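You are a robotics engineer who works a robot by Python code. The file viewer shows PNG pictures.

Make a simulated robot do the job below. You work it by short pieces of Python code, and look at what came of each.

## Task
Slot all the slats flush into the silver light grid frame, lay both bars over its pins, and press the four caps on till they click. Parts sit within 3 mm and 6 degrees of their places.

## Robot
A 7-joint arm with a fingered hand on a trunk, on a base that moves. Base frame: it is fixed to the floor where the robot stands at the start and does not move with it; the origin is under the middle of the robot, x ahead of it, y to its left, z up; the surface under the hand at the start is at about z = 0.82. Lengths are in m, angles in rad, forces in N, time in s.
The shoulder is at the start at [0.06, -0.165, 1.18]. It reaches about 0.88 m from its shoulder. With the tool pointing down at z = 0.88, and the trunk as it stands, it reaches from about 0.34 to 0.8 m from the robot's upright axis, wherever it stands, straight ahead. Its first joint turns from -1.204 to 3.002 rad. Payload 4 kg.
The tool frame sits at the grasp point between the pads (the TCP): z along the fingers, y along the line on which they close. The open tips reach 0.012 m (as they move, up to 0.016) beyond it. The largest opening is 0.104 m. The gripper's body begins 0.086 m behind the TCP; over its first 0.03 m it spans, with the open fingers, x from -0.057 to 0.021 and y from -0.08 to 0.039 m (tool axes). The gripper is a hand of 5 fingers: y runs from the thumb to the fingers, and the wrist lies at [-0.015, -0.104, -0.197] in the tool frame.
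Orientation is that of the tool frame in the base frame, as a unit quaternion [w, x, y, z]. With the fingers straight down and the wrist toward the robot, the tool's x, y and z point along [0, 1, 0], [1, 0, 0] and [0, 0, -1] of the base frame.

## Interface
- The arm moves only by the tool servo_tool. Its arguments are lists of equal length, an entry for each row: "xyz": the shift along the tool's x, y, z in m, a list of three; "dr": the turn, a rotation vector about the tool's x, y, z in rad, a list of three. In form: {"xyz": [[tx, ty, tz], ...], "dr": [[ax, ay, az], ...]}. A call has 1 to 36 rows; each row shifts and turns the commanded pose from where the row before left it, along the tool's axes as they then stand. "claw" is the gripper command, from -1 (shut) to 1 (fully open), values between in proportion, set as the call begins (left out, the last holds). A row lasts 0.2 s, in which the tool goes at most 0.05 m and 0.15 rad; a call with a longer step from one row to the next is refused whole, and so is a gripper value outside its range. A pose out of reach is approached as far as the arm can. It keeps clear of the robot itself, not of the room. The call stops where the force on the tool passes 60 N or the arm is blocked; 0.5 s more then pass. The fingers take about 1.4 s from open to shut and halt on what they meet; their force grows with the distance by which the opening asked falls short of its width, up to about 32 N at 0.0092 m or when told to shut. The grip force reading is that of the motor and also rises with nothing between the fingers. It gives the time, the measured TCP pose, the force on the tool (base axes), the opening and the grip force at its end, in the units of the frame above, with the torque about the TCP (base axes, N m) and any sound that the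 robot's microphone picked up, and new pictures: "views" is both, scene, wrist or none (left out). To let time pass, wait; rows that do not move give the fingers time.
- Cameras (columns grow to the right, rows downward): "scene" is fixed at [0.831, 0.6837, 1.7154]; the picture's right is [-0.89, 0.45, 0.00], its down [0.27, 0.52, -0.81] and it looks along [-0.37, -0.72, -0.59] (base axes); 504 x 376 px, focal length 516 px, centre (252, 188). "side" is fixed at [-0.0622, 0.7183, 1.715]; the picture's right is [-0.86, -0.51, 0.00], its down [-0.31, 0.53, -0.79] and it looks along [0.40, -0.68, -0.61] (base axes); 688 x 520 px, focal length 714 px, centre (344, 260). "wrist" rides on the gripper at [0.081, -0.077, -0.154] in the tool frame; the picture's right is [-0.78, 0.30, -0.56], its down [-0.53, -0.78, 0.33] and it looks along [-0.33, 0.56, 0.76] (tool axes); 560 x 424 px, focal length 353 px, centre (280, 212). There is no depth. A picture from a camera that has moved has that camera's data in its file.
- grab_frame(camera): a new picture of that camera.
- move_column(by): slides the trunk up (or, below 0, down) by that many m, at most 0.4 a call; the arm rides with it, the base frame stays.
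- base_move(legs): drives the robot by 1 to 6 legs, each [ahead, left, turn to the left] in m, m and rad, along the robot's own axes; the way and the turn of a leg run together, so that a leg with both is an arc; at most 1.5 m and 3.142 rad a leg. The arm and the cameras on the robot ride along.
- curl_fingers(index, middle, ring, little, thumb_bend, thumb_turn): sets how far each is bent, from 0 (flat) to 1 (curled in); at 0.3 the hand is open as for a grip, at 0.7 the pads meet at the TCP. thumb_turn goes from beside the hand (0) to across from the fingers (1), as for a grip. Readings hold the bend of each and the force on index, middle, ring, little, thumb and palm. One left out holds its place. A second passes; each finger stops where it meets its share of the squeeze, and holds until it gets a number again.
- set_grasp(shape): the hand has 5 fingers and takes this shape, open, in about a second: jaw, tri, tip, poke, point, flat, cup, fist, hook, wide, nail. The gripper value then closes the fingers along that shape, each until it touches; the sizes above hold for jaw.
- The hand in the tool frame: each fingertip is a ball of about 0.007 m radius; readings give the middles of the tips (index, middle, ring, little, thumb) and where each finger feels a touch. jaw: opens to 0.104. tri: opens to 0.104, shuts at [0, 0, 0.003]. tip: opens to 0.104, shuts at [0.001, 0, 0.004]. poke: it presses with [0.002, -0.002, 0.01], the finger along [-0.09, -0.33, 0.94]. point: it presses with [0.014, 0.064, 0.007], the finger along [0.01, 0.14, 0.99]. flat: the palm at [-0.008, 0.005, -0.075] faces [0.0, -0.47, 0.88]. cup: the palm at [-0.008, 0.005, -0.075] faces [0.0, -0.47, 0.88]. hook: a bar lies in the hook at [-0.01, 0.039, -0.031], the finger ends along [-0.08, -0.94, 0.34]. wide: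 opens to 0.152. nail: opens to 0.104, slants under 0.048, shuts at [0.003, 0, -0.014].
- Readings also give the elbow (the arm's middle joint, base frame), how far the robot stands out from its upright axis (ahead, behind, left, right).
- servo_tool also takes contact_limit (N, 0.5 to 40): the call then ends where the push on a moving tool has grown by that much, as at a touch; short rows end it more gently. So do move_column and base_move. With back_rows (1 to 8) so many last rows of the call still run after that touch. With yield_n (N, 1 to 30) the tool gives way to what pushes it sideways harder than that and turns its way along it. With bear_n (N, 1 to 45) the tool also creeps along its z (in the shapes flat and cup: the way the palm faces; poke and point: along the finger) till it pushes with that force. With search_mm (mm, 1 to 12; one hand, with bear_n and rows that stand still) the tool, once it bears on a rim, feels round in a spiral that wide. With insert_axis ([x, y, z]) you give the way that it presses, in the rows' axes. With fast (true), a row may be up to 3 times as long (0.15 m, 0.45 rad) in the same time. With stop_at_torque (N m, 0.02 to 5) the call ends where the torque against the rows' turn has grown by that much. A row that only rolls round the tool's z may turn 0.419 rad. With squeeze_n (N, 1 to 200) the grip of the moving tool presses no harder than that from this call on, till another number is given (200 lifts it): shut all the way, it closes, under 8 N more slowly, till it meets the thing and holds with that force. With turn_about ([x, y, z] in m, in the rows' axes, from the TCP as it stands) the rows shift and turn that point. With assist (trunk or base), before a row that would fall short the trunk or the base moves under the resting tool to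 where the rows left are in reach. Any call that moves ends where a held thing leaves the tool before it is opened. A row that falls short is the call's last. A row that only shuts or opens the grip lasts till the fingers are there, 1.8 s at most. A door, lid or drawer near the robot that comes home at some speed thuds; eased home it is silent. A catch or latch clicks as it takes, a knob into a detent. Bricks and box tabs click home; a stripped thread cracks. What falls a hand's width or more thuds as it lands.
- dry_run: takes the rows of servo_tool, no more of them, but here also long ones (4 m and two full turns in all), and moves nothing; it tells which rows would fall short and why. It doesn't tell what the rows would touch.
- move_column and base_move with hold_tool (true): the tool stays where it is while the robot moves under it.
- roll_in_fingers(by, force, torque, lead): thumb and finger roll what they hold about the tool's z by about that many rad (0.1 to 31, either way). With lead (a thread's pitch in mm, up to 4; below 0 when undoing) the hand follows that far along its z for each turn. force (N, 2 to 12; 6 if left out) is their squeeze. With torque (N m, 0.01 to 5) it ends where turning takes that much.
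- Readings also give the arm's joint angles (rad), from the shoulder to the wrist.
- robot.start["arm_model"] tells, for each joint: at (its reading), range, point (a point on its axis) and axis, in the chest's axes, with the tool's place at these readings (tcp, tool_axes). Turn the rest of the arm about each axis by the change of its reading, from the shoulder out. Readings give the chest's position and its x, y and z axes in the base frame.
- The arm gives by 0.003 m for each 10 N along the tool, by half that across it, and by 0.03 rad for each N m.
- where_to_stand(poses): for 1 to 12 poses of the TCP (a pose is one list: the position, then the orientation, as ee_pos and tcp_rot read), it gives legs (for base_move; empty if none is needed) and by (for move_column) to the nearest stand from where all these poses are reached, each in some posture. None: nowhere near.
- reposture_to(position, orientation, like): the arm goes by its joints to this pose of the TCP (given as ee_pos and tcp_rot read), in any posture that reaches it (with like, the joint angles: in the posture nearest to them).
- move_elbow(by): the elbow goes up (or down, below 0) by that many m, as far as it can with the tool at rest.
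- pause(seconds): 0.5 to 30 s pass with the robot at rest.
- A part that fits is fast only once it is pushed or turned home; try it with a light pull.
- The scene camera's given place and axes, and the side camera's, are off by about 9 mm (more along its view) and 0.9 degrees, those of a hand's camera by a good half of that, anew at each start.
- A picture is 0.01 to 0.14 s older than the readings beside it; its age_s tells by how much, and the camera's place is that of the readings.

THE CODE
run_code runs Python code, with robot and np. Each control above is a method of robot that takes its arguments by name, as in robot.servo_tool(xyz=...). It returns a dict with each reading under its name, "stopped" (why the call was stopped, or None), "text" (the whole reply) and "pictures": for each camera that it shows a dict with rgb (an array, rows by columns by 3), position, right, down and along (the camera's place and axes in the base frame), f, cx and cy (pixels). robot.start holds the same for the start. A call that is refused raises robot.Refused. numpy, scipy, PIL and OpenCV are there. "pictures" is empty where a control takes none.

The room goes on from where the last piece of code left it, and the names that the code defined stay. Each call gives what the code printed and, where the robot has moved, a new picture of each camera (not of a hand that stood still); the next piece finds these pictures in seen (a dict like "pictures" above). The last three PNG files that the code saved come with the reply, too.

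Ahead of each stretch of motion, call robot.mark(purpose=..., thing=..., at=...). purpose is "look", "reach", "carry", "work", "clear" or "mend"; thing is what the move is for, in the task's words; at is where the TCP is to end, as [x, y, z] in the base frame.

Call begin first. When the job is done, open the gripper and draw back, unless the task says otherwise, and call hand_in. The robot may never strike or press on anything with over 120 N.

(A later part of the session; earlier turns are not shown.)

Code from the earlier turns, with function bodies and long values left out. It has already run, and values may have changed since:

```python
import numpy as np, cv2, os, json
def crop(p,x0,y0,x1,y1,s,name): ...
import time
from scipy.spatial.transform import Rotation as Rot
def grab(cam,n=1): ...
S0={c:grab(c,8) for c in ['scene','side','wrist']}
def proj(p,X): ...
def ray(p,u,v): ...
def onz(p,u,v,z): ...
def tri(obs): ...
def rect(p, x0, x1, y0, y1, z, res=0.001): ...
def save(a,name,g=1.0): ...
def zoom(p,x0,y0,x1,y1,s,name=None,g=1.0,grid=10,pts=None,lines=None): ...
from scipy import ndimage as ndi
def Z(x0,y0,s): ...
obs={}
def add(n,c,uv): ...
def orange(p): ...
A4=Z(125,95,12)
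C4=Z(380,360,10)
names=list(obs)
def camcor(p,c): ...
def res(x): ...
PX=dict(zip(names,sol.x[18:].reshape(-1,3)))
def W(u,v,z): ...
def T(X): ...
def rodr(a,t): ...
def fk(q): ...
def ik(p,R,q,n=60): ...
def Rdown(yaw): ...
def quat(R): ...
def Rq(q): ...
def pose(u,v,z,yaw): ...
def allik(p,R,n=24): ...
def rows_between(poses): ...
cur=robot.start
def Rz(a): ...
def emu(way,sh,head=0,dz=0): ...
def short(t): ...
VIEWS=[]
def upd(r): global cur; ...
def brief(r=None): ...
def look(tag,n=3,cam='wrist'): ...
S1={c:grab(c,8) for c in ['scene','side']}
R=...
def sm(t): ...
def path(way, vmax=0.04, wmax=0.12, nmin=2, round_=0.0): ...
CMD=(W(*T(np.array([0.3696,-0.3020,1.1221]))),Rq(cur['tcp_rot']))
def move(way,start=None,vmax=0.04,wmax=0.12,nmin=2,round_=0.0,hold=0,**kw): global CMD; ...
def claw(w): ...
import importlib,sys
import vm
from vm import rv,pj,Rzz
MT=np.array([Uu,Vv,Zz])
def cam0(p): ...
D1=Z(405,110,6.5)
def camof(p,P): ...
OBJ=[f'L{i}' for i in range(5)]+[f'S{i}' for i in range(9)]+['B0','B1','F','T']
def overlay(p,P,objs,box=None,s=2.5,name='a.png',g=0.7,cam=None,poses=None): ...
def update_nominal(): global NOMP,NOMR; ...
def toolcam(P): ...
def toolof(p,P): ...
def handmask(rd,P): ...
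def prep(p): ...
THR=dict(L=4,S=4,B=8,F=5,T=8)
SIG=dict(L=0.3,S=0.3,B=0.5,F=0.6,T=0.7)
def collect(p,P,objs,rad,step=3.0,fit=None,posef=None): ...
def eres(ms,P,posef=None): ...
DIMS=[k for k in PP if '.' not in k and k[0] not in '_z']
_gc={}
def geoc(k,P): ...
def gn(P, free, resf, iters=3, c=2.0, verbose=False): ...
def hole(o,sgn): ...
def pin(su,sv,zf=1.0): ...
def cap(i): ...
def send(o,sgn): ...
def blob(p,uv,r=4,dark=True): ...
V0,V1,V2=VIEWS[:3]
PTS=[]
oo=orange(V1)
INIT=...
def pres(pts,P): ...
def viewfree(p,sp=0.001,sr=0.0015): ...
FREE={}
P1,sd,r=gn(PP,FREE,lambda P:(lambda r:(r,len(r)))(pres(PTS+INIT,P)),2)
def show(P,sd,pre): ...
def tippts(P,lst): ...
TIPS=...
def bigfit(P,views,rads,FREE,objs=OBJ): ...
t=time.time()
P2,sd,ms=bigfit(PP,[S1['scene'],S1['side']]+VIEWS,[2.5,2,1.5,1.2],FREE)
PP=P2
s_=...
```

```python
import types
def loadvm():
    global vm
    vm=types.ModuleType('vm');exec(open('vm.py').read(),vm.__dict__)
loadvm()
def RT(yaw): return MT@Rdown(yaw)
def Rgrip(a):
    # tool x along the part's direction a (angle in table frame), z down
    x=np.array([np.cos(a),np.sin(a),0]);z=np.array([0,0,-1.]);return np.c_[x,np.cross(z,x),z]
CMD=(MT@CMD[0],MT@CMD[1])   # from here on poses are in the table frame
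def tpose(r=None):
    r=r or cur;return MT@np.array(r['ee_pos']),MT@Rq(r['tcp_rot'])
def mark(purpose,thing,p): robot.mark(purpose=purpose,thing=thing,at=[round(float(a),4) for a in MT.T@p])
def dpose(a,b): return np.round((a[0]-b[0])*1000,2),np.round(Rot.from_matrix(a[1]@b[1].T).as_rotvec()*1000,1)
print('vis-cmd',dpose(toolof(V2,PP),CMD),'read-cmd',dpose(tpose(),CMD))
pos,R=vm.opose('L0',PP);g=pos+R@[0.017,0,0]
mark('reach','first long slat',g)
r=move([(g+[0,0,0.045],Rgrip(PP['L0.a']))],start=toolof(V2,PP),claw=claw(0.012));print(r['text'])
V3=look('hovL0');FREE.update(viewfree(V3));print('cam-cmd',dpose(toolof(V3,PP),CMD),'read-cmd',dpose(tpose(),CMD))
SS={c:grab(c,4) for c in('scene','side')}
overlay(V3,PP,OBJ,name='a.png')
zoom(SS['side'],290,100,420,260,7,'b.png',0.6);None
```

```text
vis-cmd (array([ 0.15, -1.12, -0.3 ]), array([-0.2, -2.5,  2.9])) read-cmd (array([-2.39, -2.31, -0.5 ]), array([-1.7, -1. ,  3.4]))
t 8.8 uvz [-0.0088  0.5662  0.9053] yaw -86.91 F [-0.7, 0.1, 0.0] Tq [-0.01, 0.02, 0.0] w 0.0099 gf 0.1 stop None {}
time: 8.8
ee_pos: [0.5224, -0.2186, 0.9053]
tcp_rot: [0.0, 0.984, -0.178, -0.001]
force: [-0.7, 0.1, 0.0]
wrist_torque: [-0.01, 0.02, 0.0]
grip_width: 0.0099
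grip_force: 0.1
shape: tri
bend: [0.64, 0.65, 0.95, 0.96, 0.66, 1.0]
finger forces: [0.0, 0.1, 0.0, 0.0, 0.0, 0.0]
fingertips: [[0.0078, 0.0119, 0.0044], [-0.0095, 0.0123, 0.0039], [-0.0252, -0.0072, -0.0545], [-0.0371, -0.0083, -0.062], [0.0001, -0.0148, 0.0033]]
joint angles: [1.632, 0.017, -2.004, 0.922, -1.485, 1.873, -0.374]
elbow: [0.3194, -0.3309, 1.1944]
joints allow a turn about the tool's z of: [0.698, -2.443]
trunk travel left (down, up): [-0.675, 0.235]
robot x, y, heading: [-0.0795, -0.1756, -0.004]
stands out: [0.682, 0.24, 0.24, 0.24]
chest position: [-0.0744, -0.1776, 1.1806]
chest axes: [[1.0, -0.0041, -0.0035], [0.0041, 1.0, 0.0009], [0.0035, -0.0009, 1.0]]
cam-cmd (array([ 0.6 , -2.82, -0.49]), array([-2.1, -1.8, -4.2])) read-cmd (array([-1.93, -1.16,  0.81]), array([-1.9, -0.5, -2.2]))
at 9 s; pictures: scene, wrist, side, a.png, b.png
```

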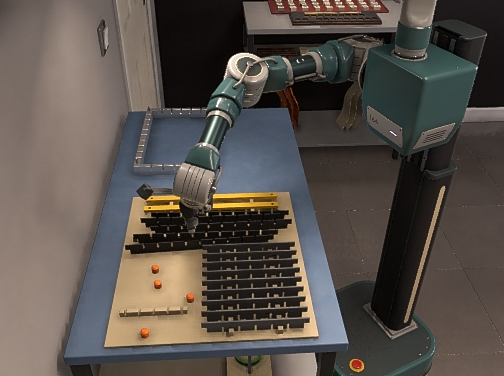

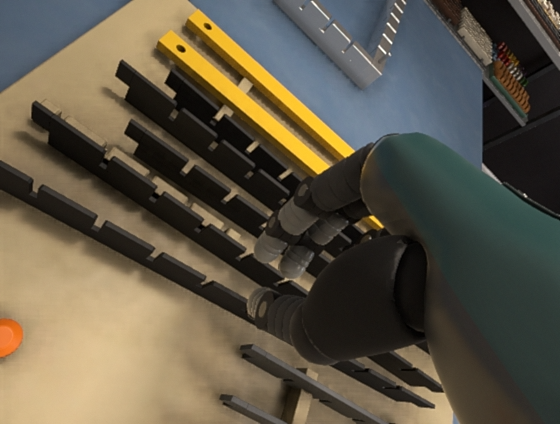

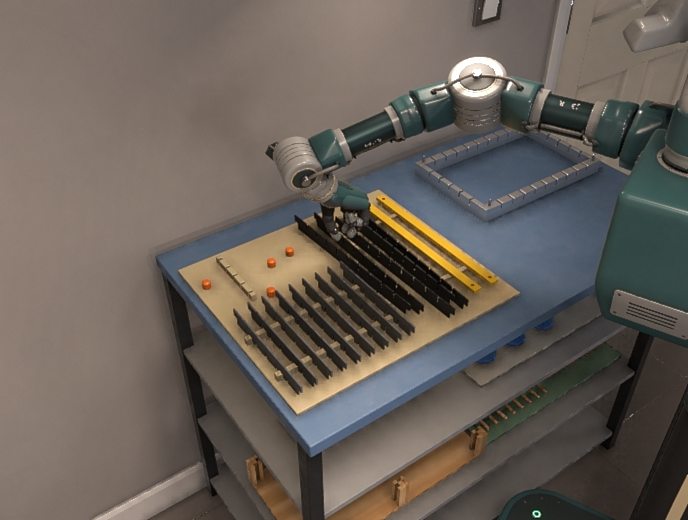

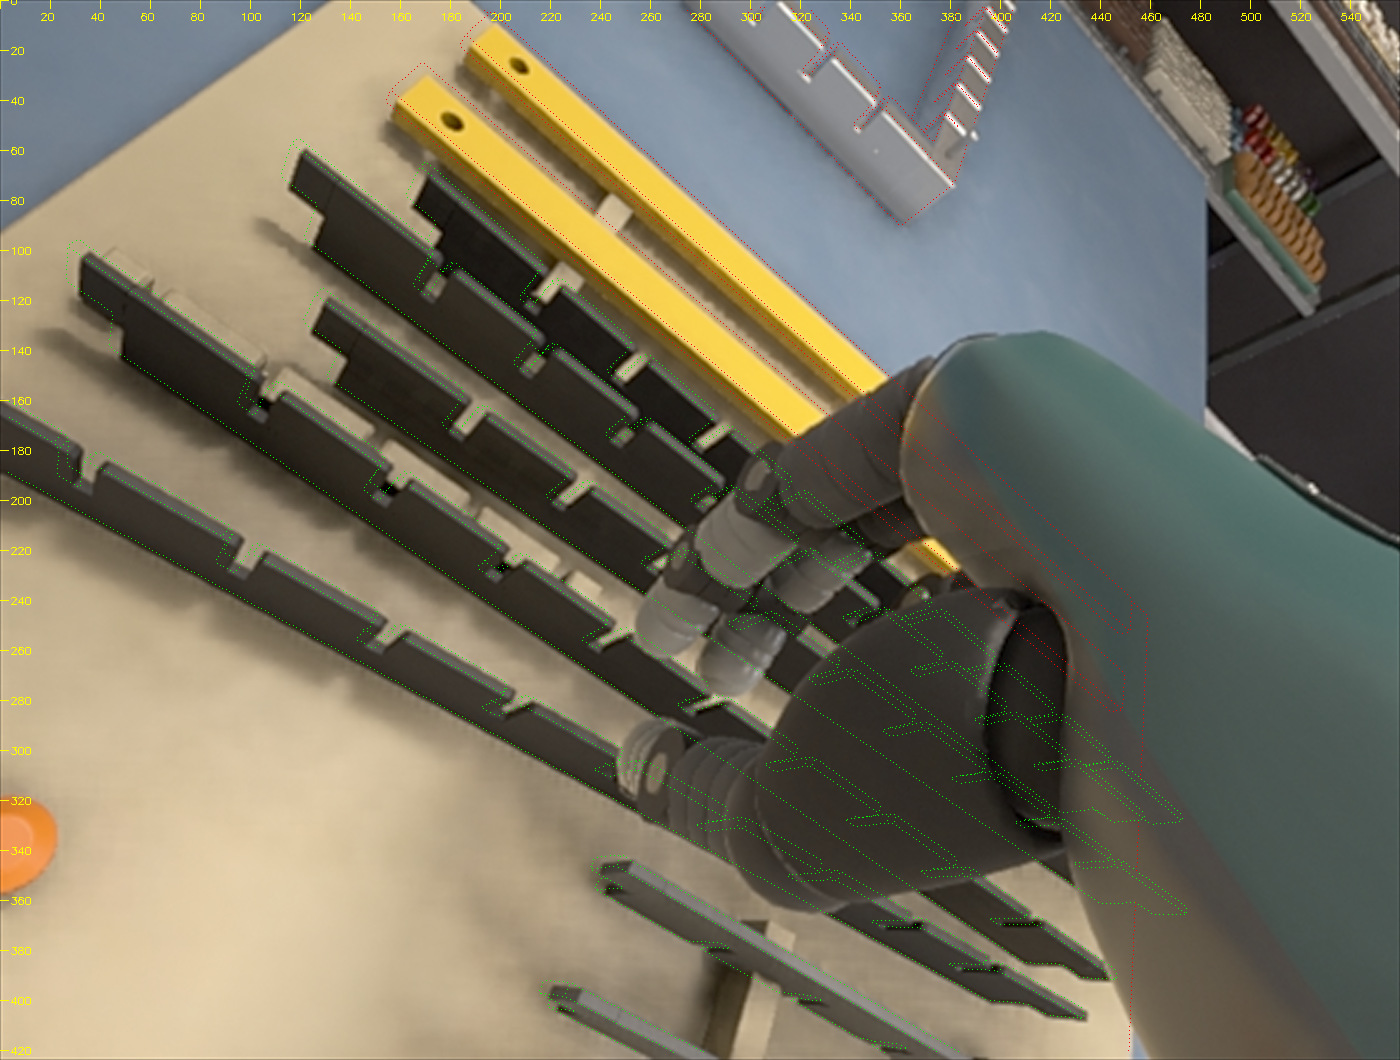

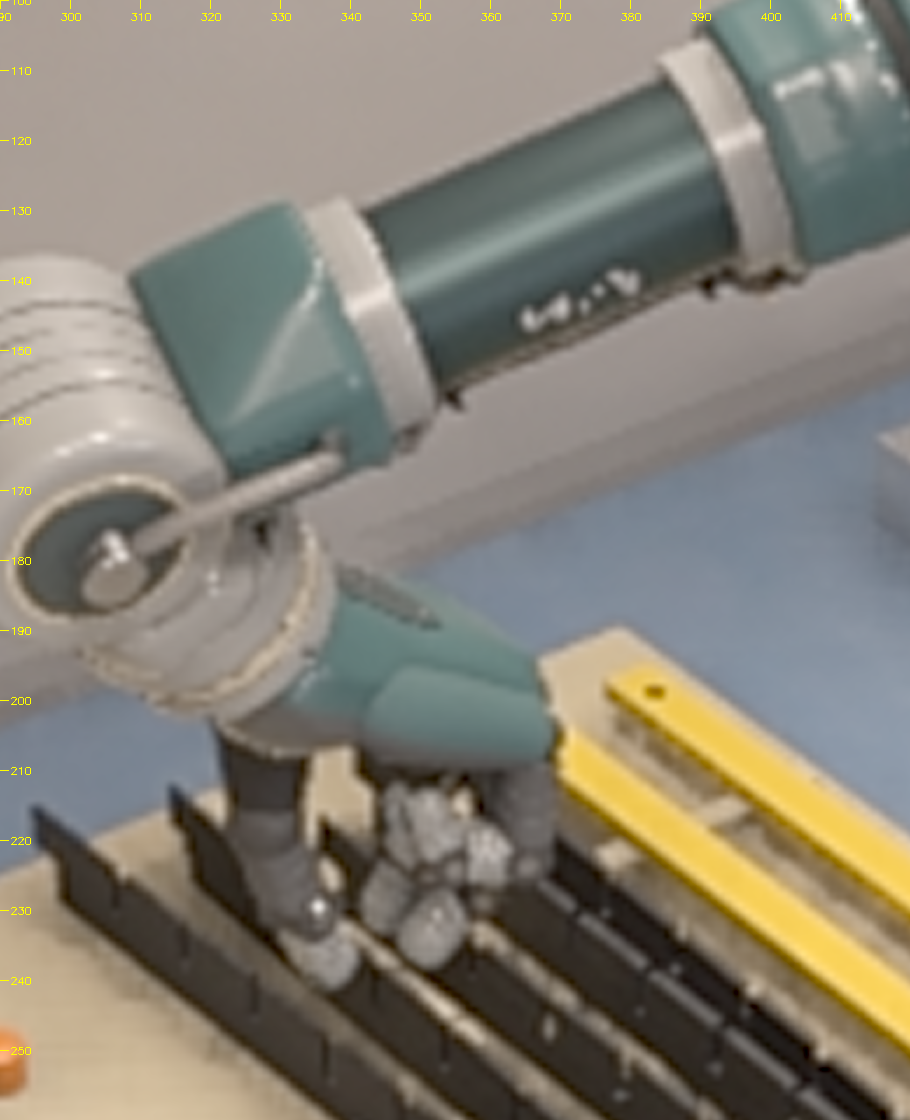

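```python
def fitview(p,P,objs,rads=(6,4,2.5,1.5,1.2),extra=None,sp=0.002,sr=0.003,fit=None,posef=None,c=1.5):
    fr=viewfree(p,sp,sr);fr.update(extra or {})
    for rad in rads:
        ms=collect(p,P,objs,rad,fit=fit,posef=posef)
        P,sd,r=gn(P,fr,lambda P:(lambda a:(a,len(a)))(eres(ms,P,posef)*0.5),1,c=c*max(1,rad/2))
    return P,sd,ms,r
PTS+=[(V3,hole('B0',1),blob(V3,(180.7,48.6),6),0.2),(V3,hole('B1',1),blob(V3,(207.5,26.5),5),0.2)]
PP,sd,ms,r=fitview(V3,PP,OBJ);show(PP,sd,['hovL0'])
FREE['cnd']=(0.002,0.001)
PP,sd,ms=bigfit(PP,[S1['scene'],S1['side']]+VIEWS,[2,1.5,1.2],FREE)
show(PP,sd,['mount','start','after','way1','hov','z','F','p','L','SL','SB','t','h','w','d','c','B','bias.w','fw'])
print(tippts(PP,TIPS))
tc=toolcam(PP);ft=np.array(V3['reading']['fingertips'])
a_=np.linspace(0,2*np.pi,40);L=[]
for f,rr in zip(ft[[0,1,4]],(0.007,0.007,0.008)):
    d=f-tc[0];d/=np.linalg.norm(d);e1=np.cross(d,[0,0,1]);e1/=np.linalg.norm(e1);e2=np.cross(d,e1)
    L.append(pj(tc,f+rr*(np.outer(np.cos(a_),e1)+np.outer(np.sin(a_),e2))))
zoom(V3,220,170,380,370,6,'b.png',0.6,lines=L)
overlay(V3,PP,OBJ,box=(0,0,400,320),s=3.5,name='a.png');None
```

```text
hovL0.0=-0.90±0.08, hovL0.1=2.26±0.19, hovL0.2=0.71±0.14, hovL0.3=2.31±0.70, hovL0.4=-4.81±0.49, hovL0.5=-0.66±0.32
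2 6694 0.1897859420950119
1.5 6622 0.18938447322415675
1.2 6450 0.17921713584975268
t=2.82±0.10, h=29.02±0.15, ht=13.88±0.18, pitch=34.04±0.09, LL=359.74±0.96, LB=338.33±0.92, wn=4.51±0.10, cn=1.02±0.60, cnd=1.35±0.44, dn=15.37±0.19, SL=224.91±0.68, SB=203.70±0.65, ws=3.26±0.26, cs=1.00±0.00, csd=2.00±0.00, ds=14.94±0.98, BL=359.29±1.06, BW=18.79±0.38, BH=5.00±0.00, FA=182.99±0.78, FB=120.19±0.52, Fwa=12.97±0.83, Fwb=18.00±0.66, FH=35.00±0.00, Fw=4.00±0.00, Fc=1.50±0.00, Fcd=2.00±0.00, Fd=16.00±0.00, pu=164.76±0.43, pv=110.75±0.52, ph=16.48±0.48, ztray=830.32±1.40, zs=860.30±1.22, zb=847.34±1.25, L0.u=-6.50±0.67, L0.v=549.57±0.62, L0.a=1626.82±2.92, L1.u=22.15±0.66, L1.v=534.35±0.61, L1.a=1568.83±2.92, L2.u=55.80±0.67, L2.v=494.85±0.62, L2.a=1601.51±2.93, L3.u=83.98±0.68, L3.v=523.05±0.63, L3.a=1575.90±2.93, L4.u=101.06±0.70, L4.v=498.64±0.65, L4.a=1545.09±2.94, B0.u=143.27±0.75, B0.v=522.01±0.70, B0.a=1576.20±2.94, B1.u=185.76±0.81, B1.v=520.19±0.77, B1.a=1575.41±2.98, F.u=509.75±1.63, F.v=629.67±1.59, F.z=858.23±1.35, F.a=-9.36±3.31, mount.0=0.57±0.47, mount.3=5.19±1.86, mount.1=1.43±0.54, mount.4=10.78±1.36, mount.2=4.96±1.22, mount.5=-2.98±2.30, zc=837.52±1.32, start.0=-0.78±0.67, start.1=0.52±0.75, start.2=0.16±0.59, start.3=0.22±1.13, start.4=-1.04±1.00, start.5=-0.52±0.83, afterbase.0=-0.46±0.68, afterbase.1=-0.55±0.77, afterbase.2=-1.11±0.59, afterbase.3=0.10±1.12, afterbase.4=-2.25±0.98, afterbase.5=1.56±0.80, way1.0=1.39±0.60, way1.1=-1.21±0.61, way1.2=0.08±0.54, way1.3=1.03±0.98, way1.4=0.68±0.98, way1.5=-0.27±0.79, bias.wrist.L=39.33±48.23, bias.wrist.B=-186.99±145.85, bias.wrist.F=111.17±146.47, bias.wrist.T=48.65±162.80, fw=-0.05±0.29, hovL0.0=-0.24±0.64, hovL0.1=0.98±0.78, hovL0.2=0.86±0.63, hovL0.3=1.60±1.00, hovL0.4=-1.68±1.05, hovL0.5=-0.37±0.81
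[ 0.13839418  0.0455781  -0.58702965  0.13737285  0.68050344  0.50019669]
at 9 s; pictures: b.png, a.png
```

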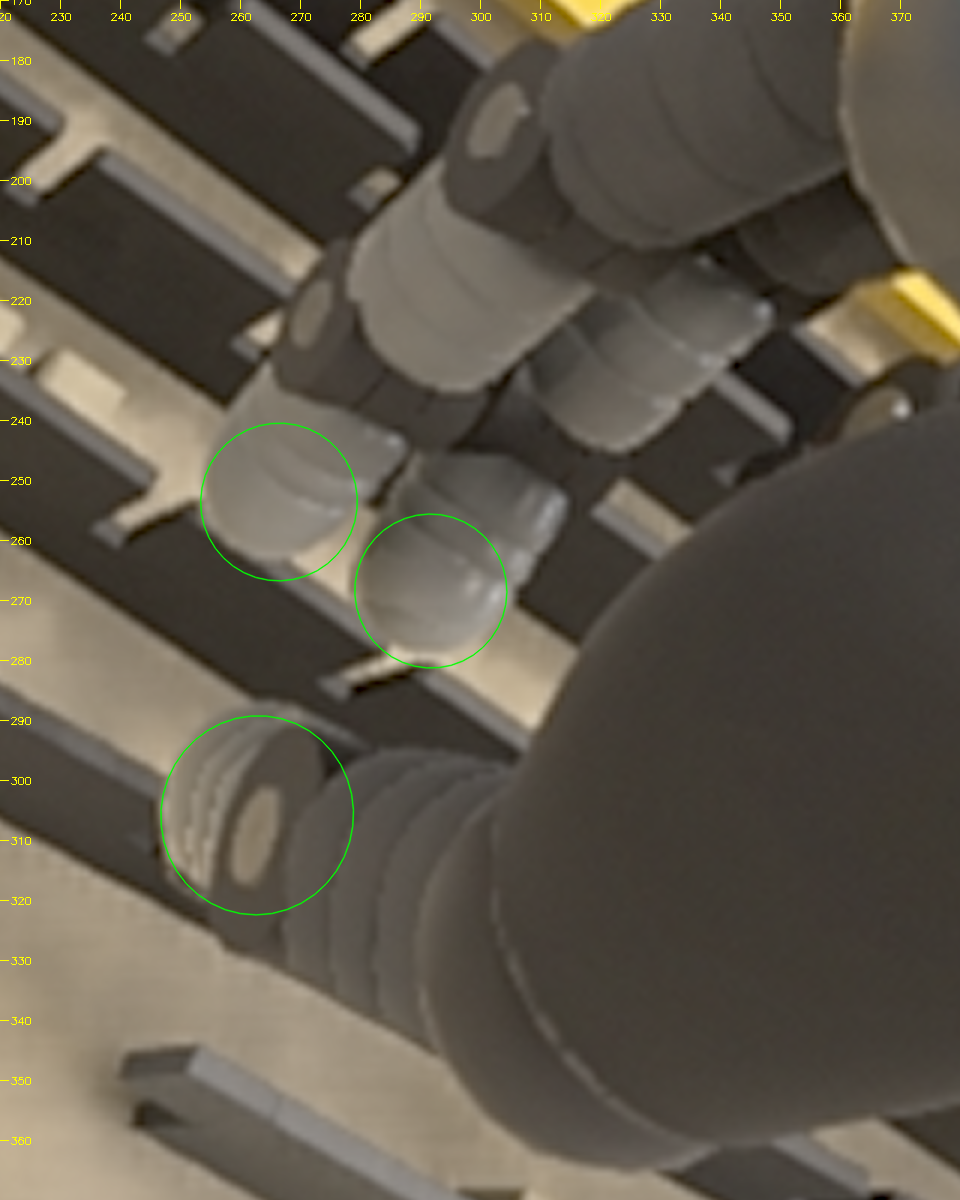

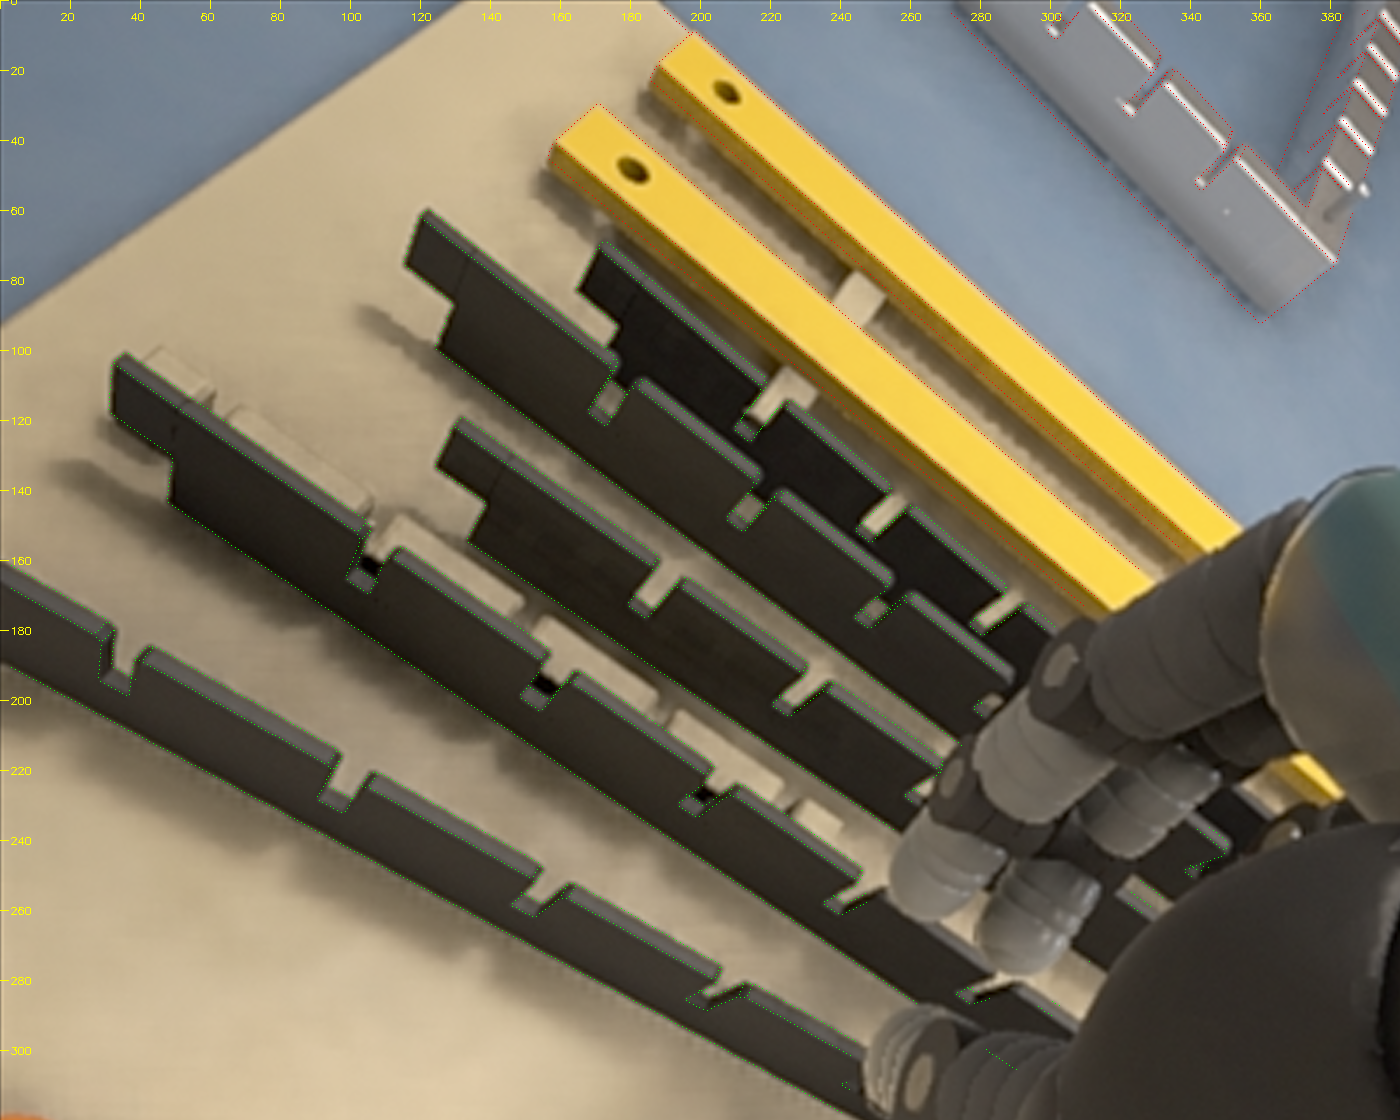

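```python
TIPS+=[((0.0085,0.0125,0.004),(265.5,251),1.2),((-0.0085,0.0125,0.004),(291.5,267),1.2)]
pos,R=vm.opose('L0',PP);Rg=Rgrip(PP['L0.a']);g=pos+R@[0.017,0,-0.003]+Rg@[0,0.0005,0]
now=toolof(V3,PP);print(dpose(now,(g,Rg)))
r=move([(g+[0,0,0.02],Rg),(g,Rg)],start=now,vmax=0.012,contact_limit=3)
print(r['finger forces'],r['fingertips'])
V4=look('atL0');PP,sd,ms,r_=fitview(V4,PP,OBJ);print('vis-cmd',dpose(toolof(V4,PP),CMD),'read-cmd',dpose(tpose(),CMD));show(PP,sd,['atL0'])
overlay(V4,PP,OBJ,box=(0,0,480,424),s=3,name='a.png');None
```

```text
(array([ 0.64, -0.82, 47.57]), array([-0.5, -3.4, -4.5]))
t 11.7 uvz [-0.0104  0.5658  0.8599] yaw -86.79 F [-0.6, 0.1, 0.2] Tq [-0.01, -0.01, -0.01] w 0.0109 gf 0.1 stop stopped in row 6: the force on the tool changed by as much as was asked; the commanded pose now lies on the row's line, as far along as the tool got {}
[0.0, 0.0, 0.1, 0.0, 0.1, 0.0] [[0.0078, 0.0119, 0.0044], [-0.0081, 0.0131, 0.0033], [-0.0252, -0.0072, -0.0545], [-0.0371, -0.0083, -0.062], [0.0001, -0.0148, 0.0033]]
vis-cmd (array([-1.64, -0.6 ,  2.97]), array([ 0.8,  7.3, -2.3])) read-cmd (array([-3.42, -0.8 ,  2.6 ]), array([ 0.1,  8.2, -0.1]))
atL0.0=1.04±0.06, atL0.1=-0.23±0.16, atL0.2=1.32±0.13, atL0.3=2.62±0.73, atL0.4=1.61±0.49, atL0.5=-0.86±0.38
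at 12 s; pictures: scene, wrist, side, a.png
```

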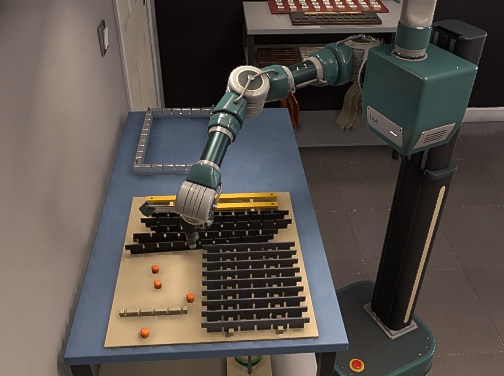

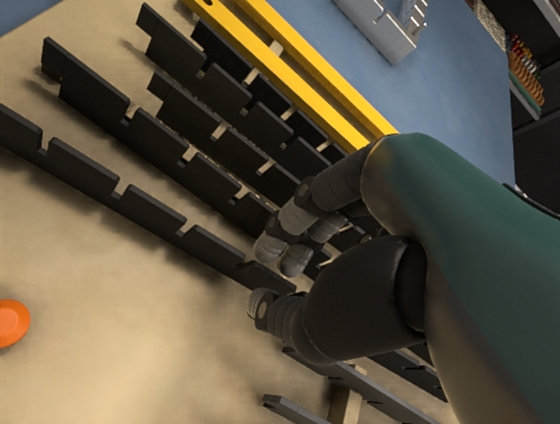

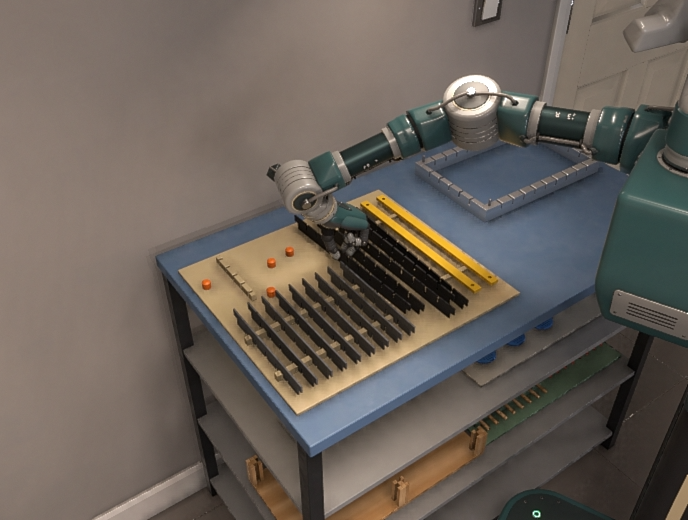

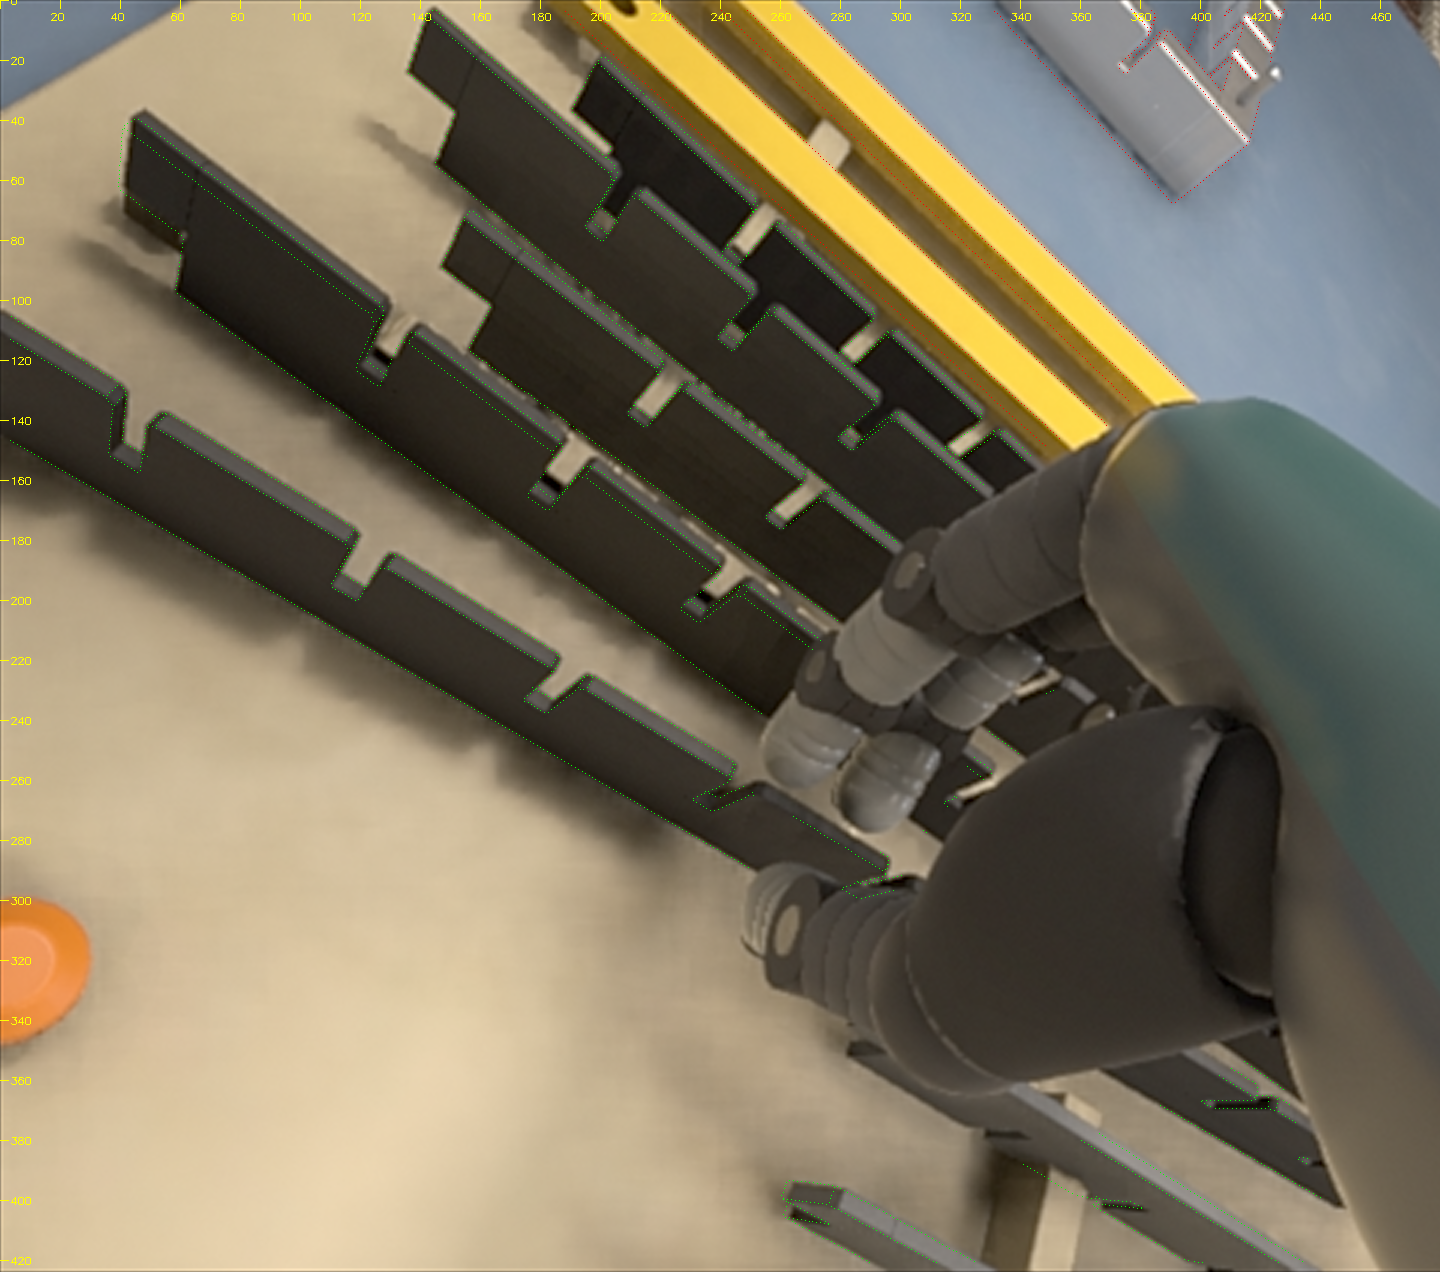

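```python
ex={}
for o in('L0','L1'):
    ex.update({o+'.u':(PP[o+'.u'],0.005),o+'.v':(PP[o+'.v'],0.003),o+'.a':(PP[o+'.a'],0.02),o+'.r':(0,0.2),o+'.z':(0,0.0003)})
Q=dict(PP);Q['L1.u']+=0.003;Q['L1.r']=0.1
Q,sd,ms,r_=fitview(V4,Q,OBJ,rads=(3,2,1.5,1.2),extra=ex)
show(Q,sd,['L0','L1','atL0']);show(PP,sd,['L0','L1'])
print('vis-cmd',dpose(toolof(V4,Q),CMD))
def rel(a,b): # pose b in frame a
    return a[1].T@(b[0]-a[0]),a[1].T@b[1]
print('L0 in tool',np.round(rel(toolof(V4,Q),vm.opose('L0',Q))[0]*1000,2))
overlay(V4,Q,OBJ,box=(0,0,330,330),s=4,name='a.png')
SS={c:grab(c,4) for c in('scene','side')}
zoom(SS['side'],290,170,430,320,7,'b.png',0.5);None
```

```text
L0.u=-6.38±0.10, L0.v=549.69±0.09, L0.a=1625.34±0.59, L1.u=24.16±0.17, L1.v=534.56±0.08, L1.a=1566.82±0.87, atL0.0=0.91±0.12, atL0.1=0.22±0.23, atL0.2=0.53±0.17, atL0.3=1.55±0.86, atL0.4=-0.66±0.69, atL0.5=-2.52±0.63, L1.r=73.74±4.38, L0.r=7.35±2.12, L0.z=-0.22±0.19, L1.z=-0.22±0.17
L0.u=-6.50±0.10, L0.v=549.57±0.09, L0.a=1626.82±0.59, L1.u=22.15±0.17, L1.v=534.35±0.08, L1.a=1568.83±0.87
vis-cmd (array([-1.55, -0.44,  2.44]), array([-0.2,  5. , -3.9]))
L0 in tool [-16.53   1.26  -0.35]
at 12 s; pictures: a.png, b.png
```

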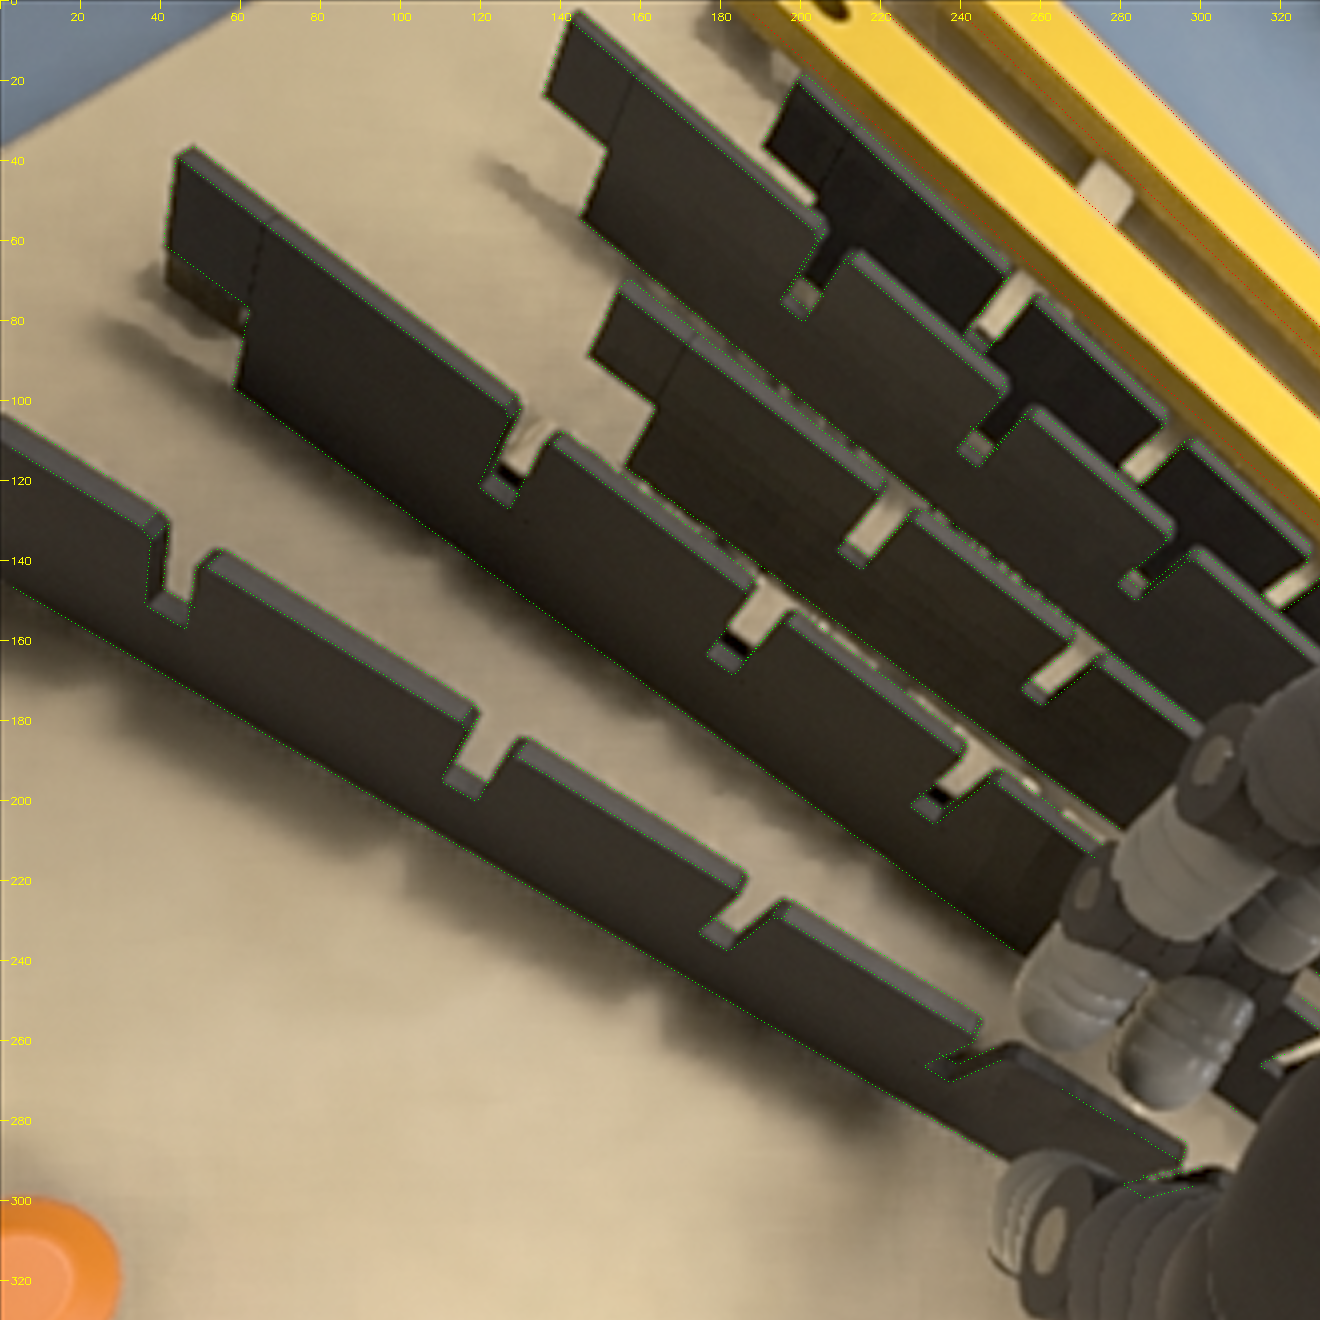

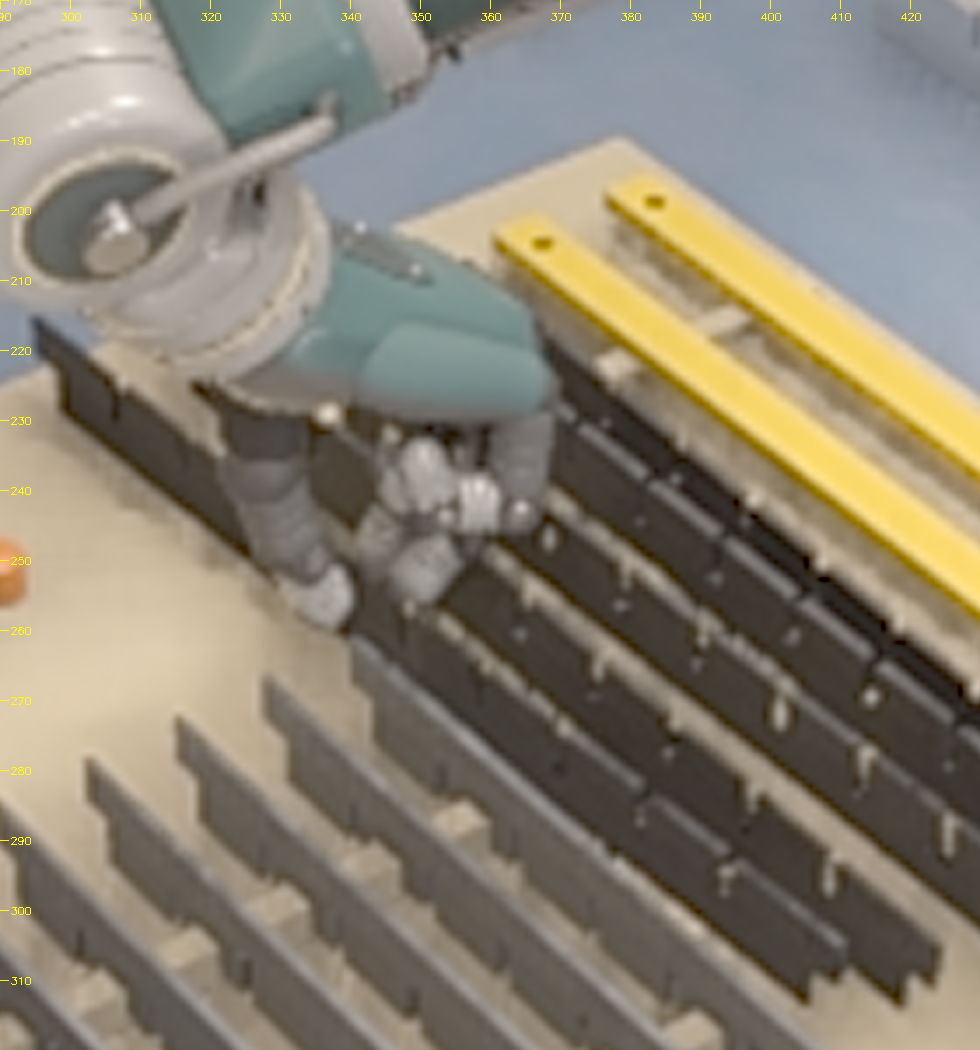

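```python
def step(xyz=(0,0,0),dr=(0,0,0),n=1,hold=0,**kw):
    r=upd(robot.servo_tool(xyz=[[float(a)/n for a in xyz]]*n+[[0.,0.,0.]]*hold,dr=[[float(a)/n for a in dr]]*n+[[0.,0.,0.]]*hold,**kw));brief();return r
r=step((0,0.0014,0),claw=claw(0.008))
r=step(claw=-1,squeeze_n=20);print(r['text'])
V5=look('gripL0')
Q,sd,ms,r_=fitview(V5,Q,OBJ,rads=(4,3,2,1.5,1.2),extra=ex)
show(Q,sd,['L0','L1','gripL0'])
a=rel(toolof(V5,Q),vm.opose('L0',Q));print('L0 in tool',np.round(a[0]*1000,2),np.round(Rot.from_matrix(a[1]@np.diag([1,-1,-1])).as_rotvec()*1000,1))
overlay(V5,Q,OBJ,box=(0,0,480,424),s=3,name='a.png');None
```

```text
t 12.4 uvz [-0.0088  0.5677  0.8609] yaw -86.79 F [0.6, -0.4, 1.0] Tq [0.0, 0.0, 0.02] w 0.011 gf 12.1 stop None {}
t 13.7 uvz [-0.0079  0.5669  0.8591] yaw -86.79 F [0.0, -0.2, -0.2] Tq [-0.01, 0.02, 0.02] w 0.0069 gf 20.0 stop None {}
time: 13.7
ee_pos: [0.5227, -0.2197, 0.8591]
tcp_rot: [-0.004, 0.984, -0.177, 0.001]
force: [0.0, -0.2, -0.2]
mean force: [-0.11, 0.3, 0.01]
wrist_torque: [-0.01, 0.02, 0.02]
grip_width: 0.0069
grip_force: 20.0
shape: tri
bend: [0.7, 0.7, 1.0, 1.0, 0.69, 1.0]
finger forces: [8.4, 6.4, 0.0, 0.0, 14.8, 0.0]
fingertips: [[0.0091, 0.0072, 0.0031], [-0.0096, 0.0077, 0.0021], [-0.0247, -0.0051, -0.0645], [-0.037, -0.0062, -0.0715], [0.0013, -0.0051, 0.001]]
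touch: [[0.0088, 0.0032, 0.0021], [-0.0087, 0.0052, 0.0027], -, -, [0.001, 0.0007, 0.0018]]
joint angles: [1.553, -0.003, -2.026, 0.866, -1.52, 1.806, -0.382]
elbow: [0.3179, -0.3237, 1.1667]
joints allow a turn about the tool's z of: [0.524, -2.618]
trunk travel left (down, up): [-0.676, 0.234]
robot x, y, heading: [-0.0795, -0.1756, -0.004]
stands out: [0.682, 0.24, 0.24, 0.24]
chest position: [-0.0744, -0.1778, 1.1806]
chest axes: [[1.0, -0.0041, -0.0035], [0.0041, 1.0, 0.001], [0.0035, -0.0011, 1.0]]
L0.u=-3.77±0.12, L0.v=550.21±0.09, L0.a=1652.69±0.59, L1.u=22.18±0.22, L1.v=534.61±0.08, L1.a=1566.29±1.14, L1.r=8.44±5.64, L0.r=168.27±2.25, L0.z=-0.29±0.21, L1.z=-0.28±0.19, gripL0.0=0.80±0.13, gripL0.1=-1.15±0.26, gripL0.2=-0.22±0.16, gripL0.3=3.03±0.98, gripL0.4=-3.06±0.67, gripL0.5=-1.80±0.66
L0 in tool [-17.25   1.6   -0.62] [164.2  -3.5 -30.3]
at 14 s; pictures: scene, wrist, side, a.png
```

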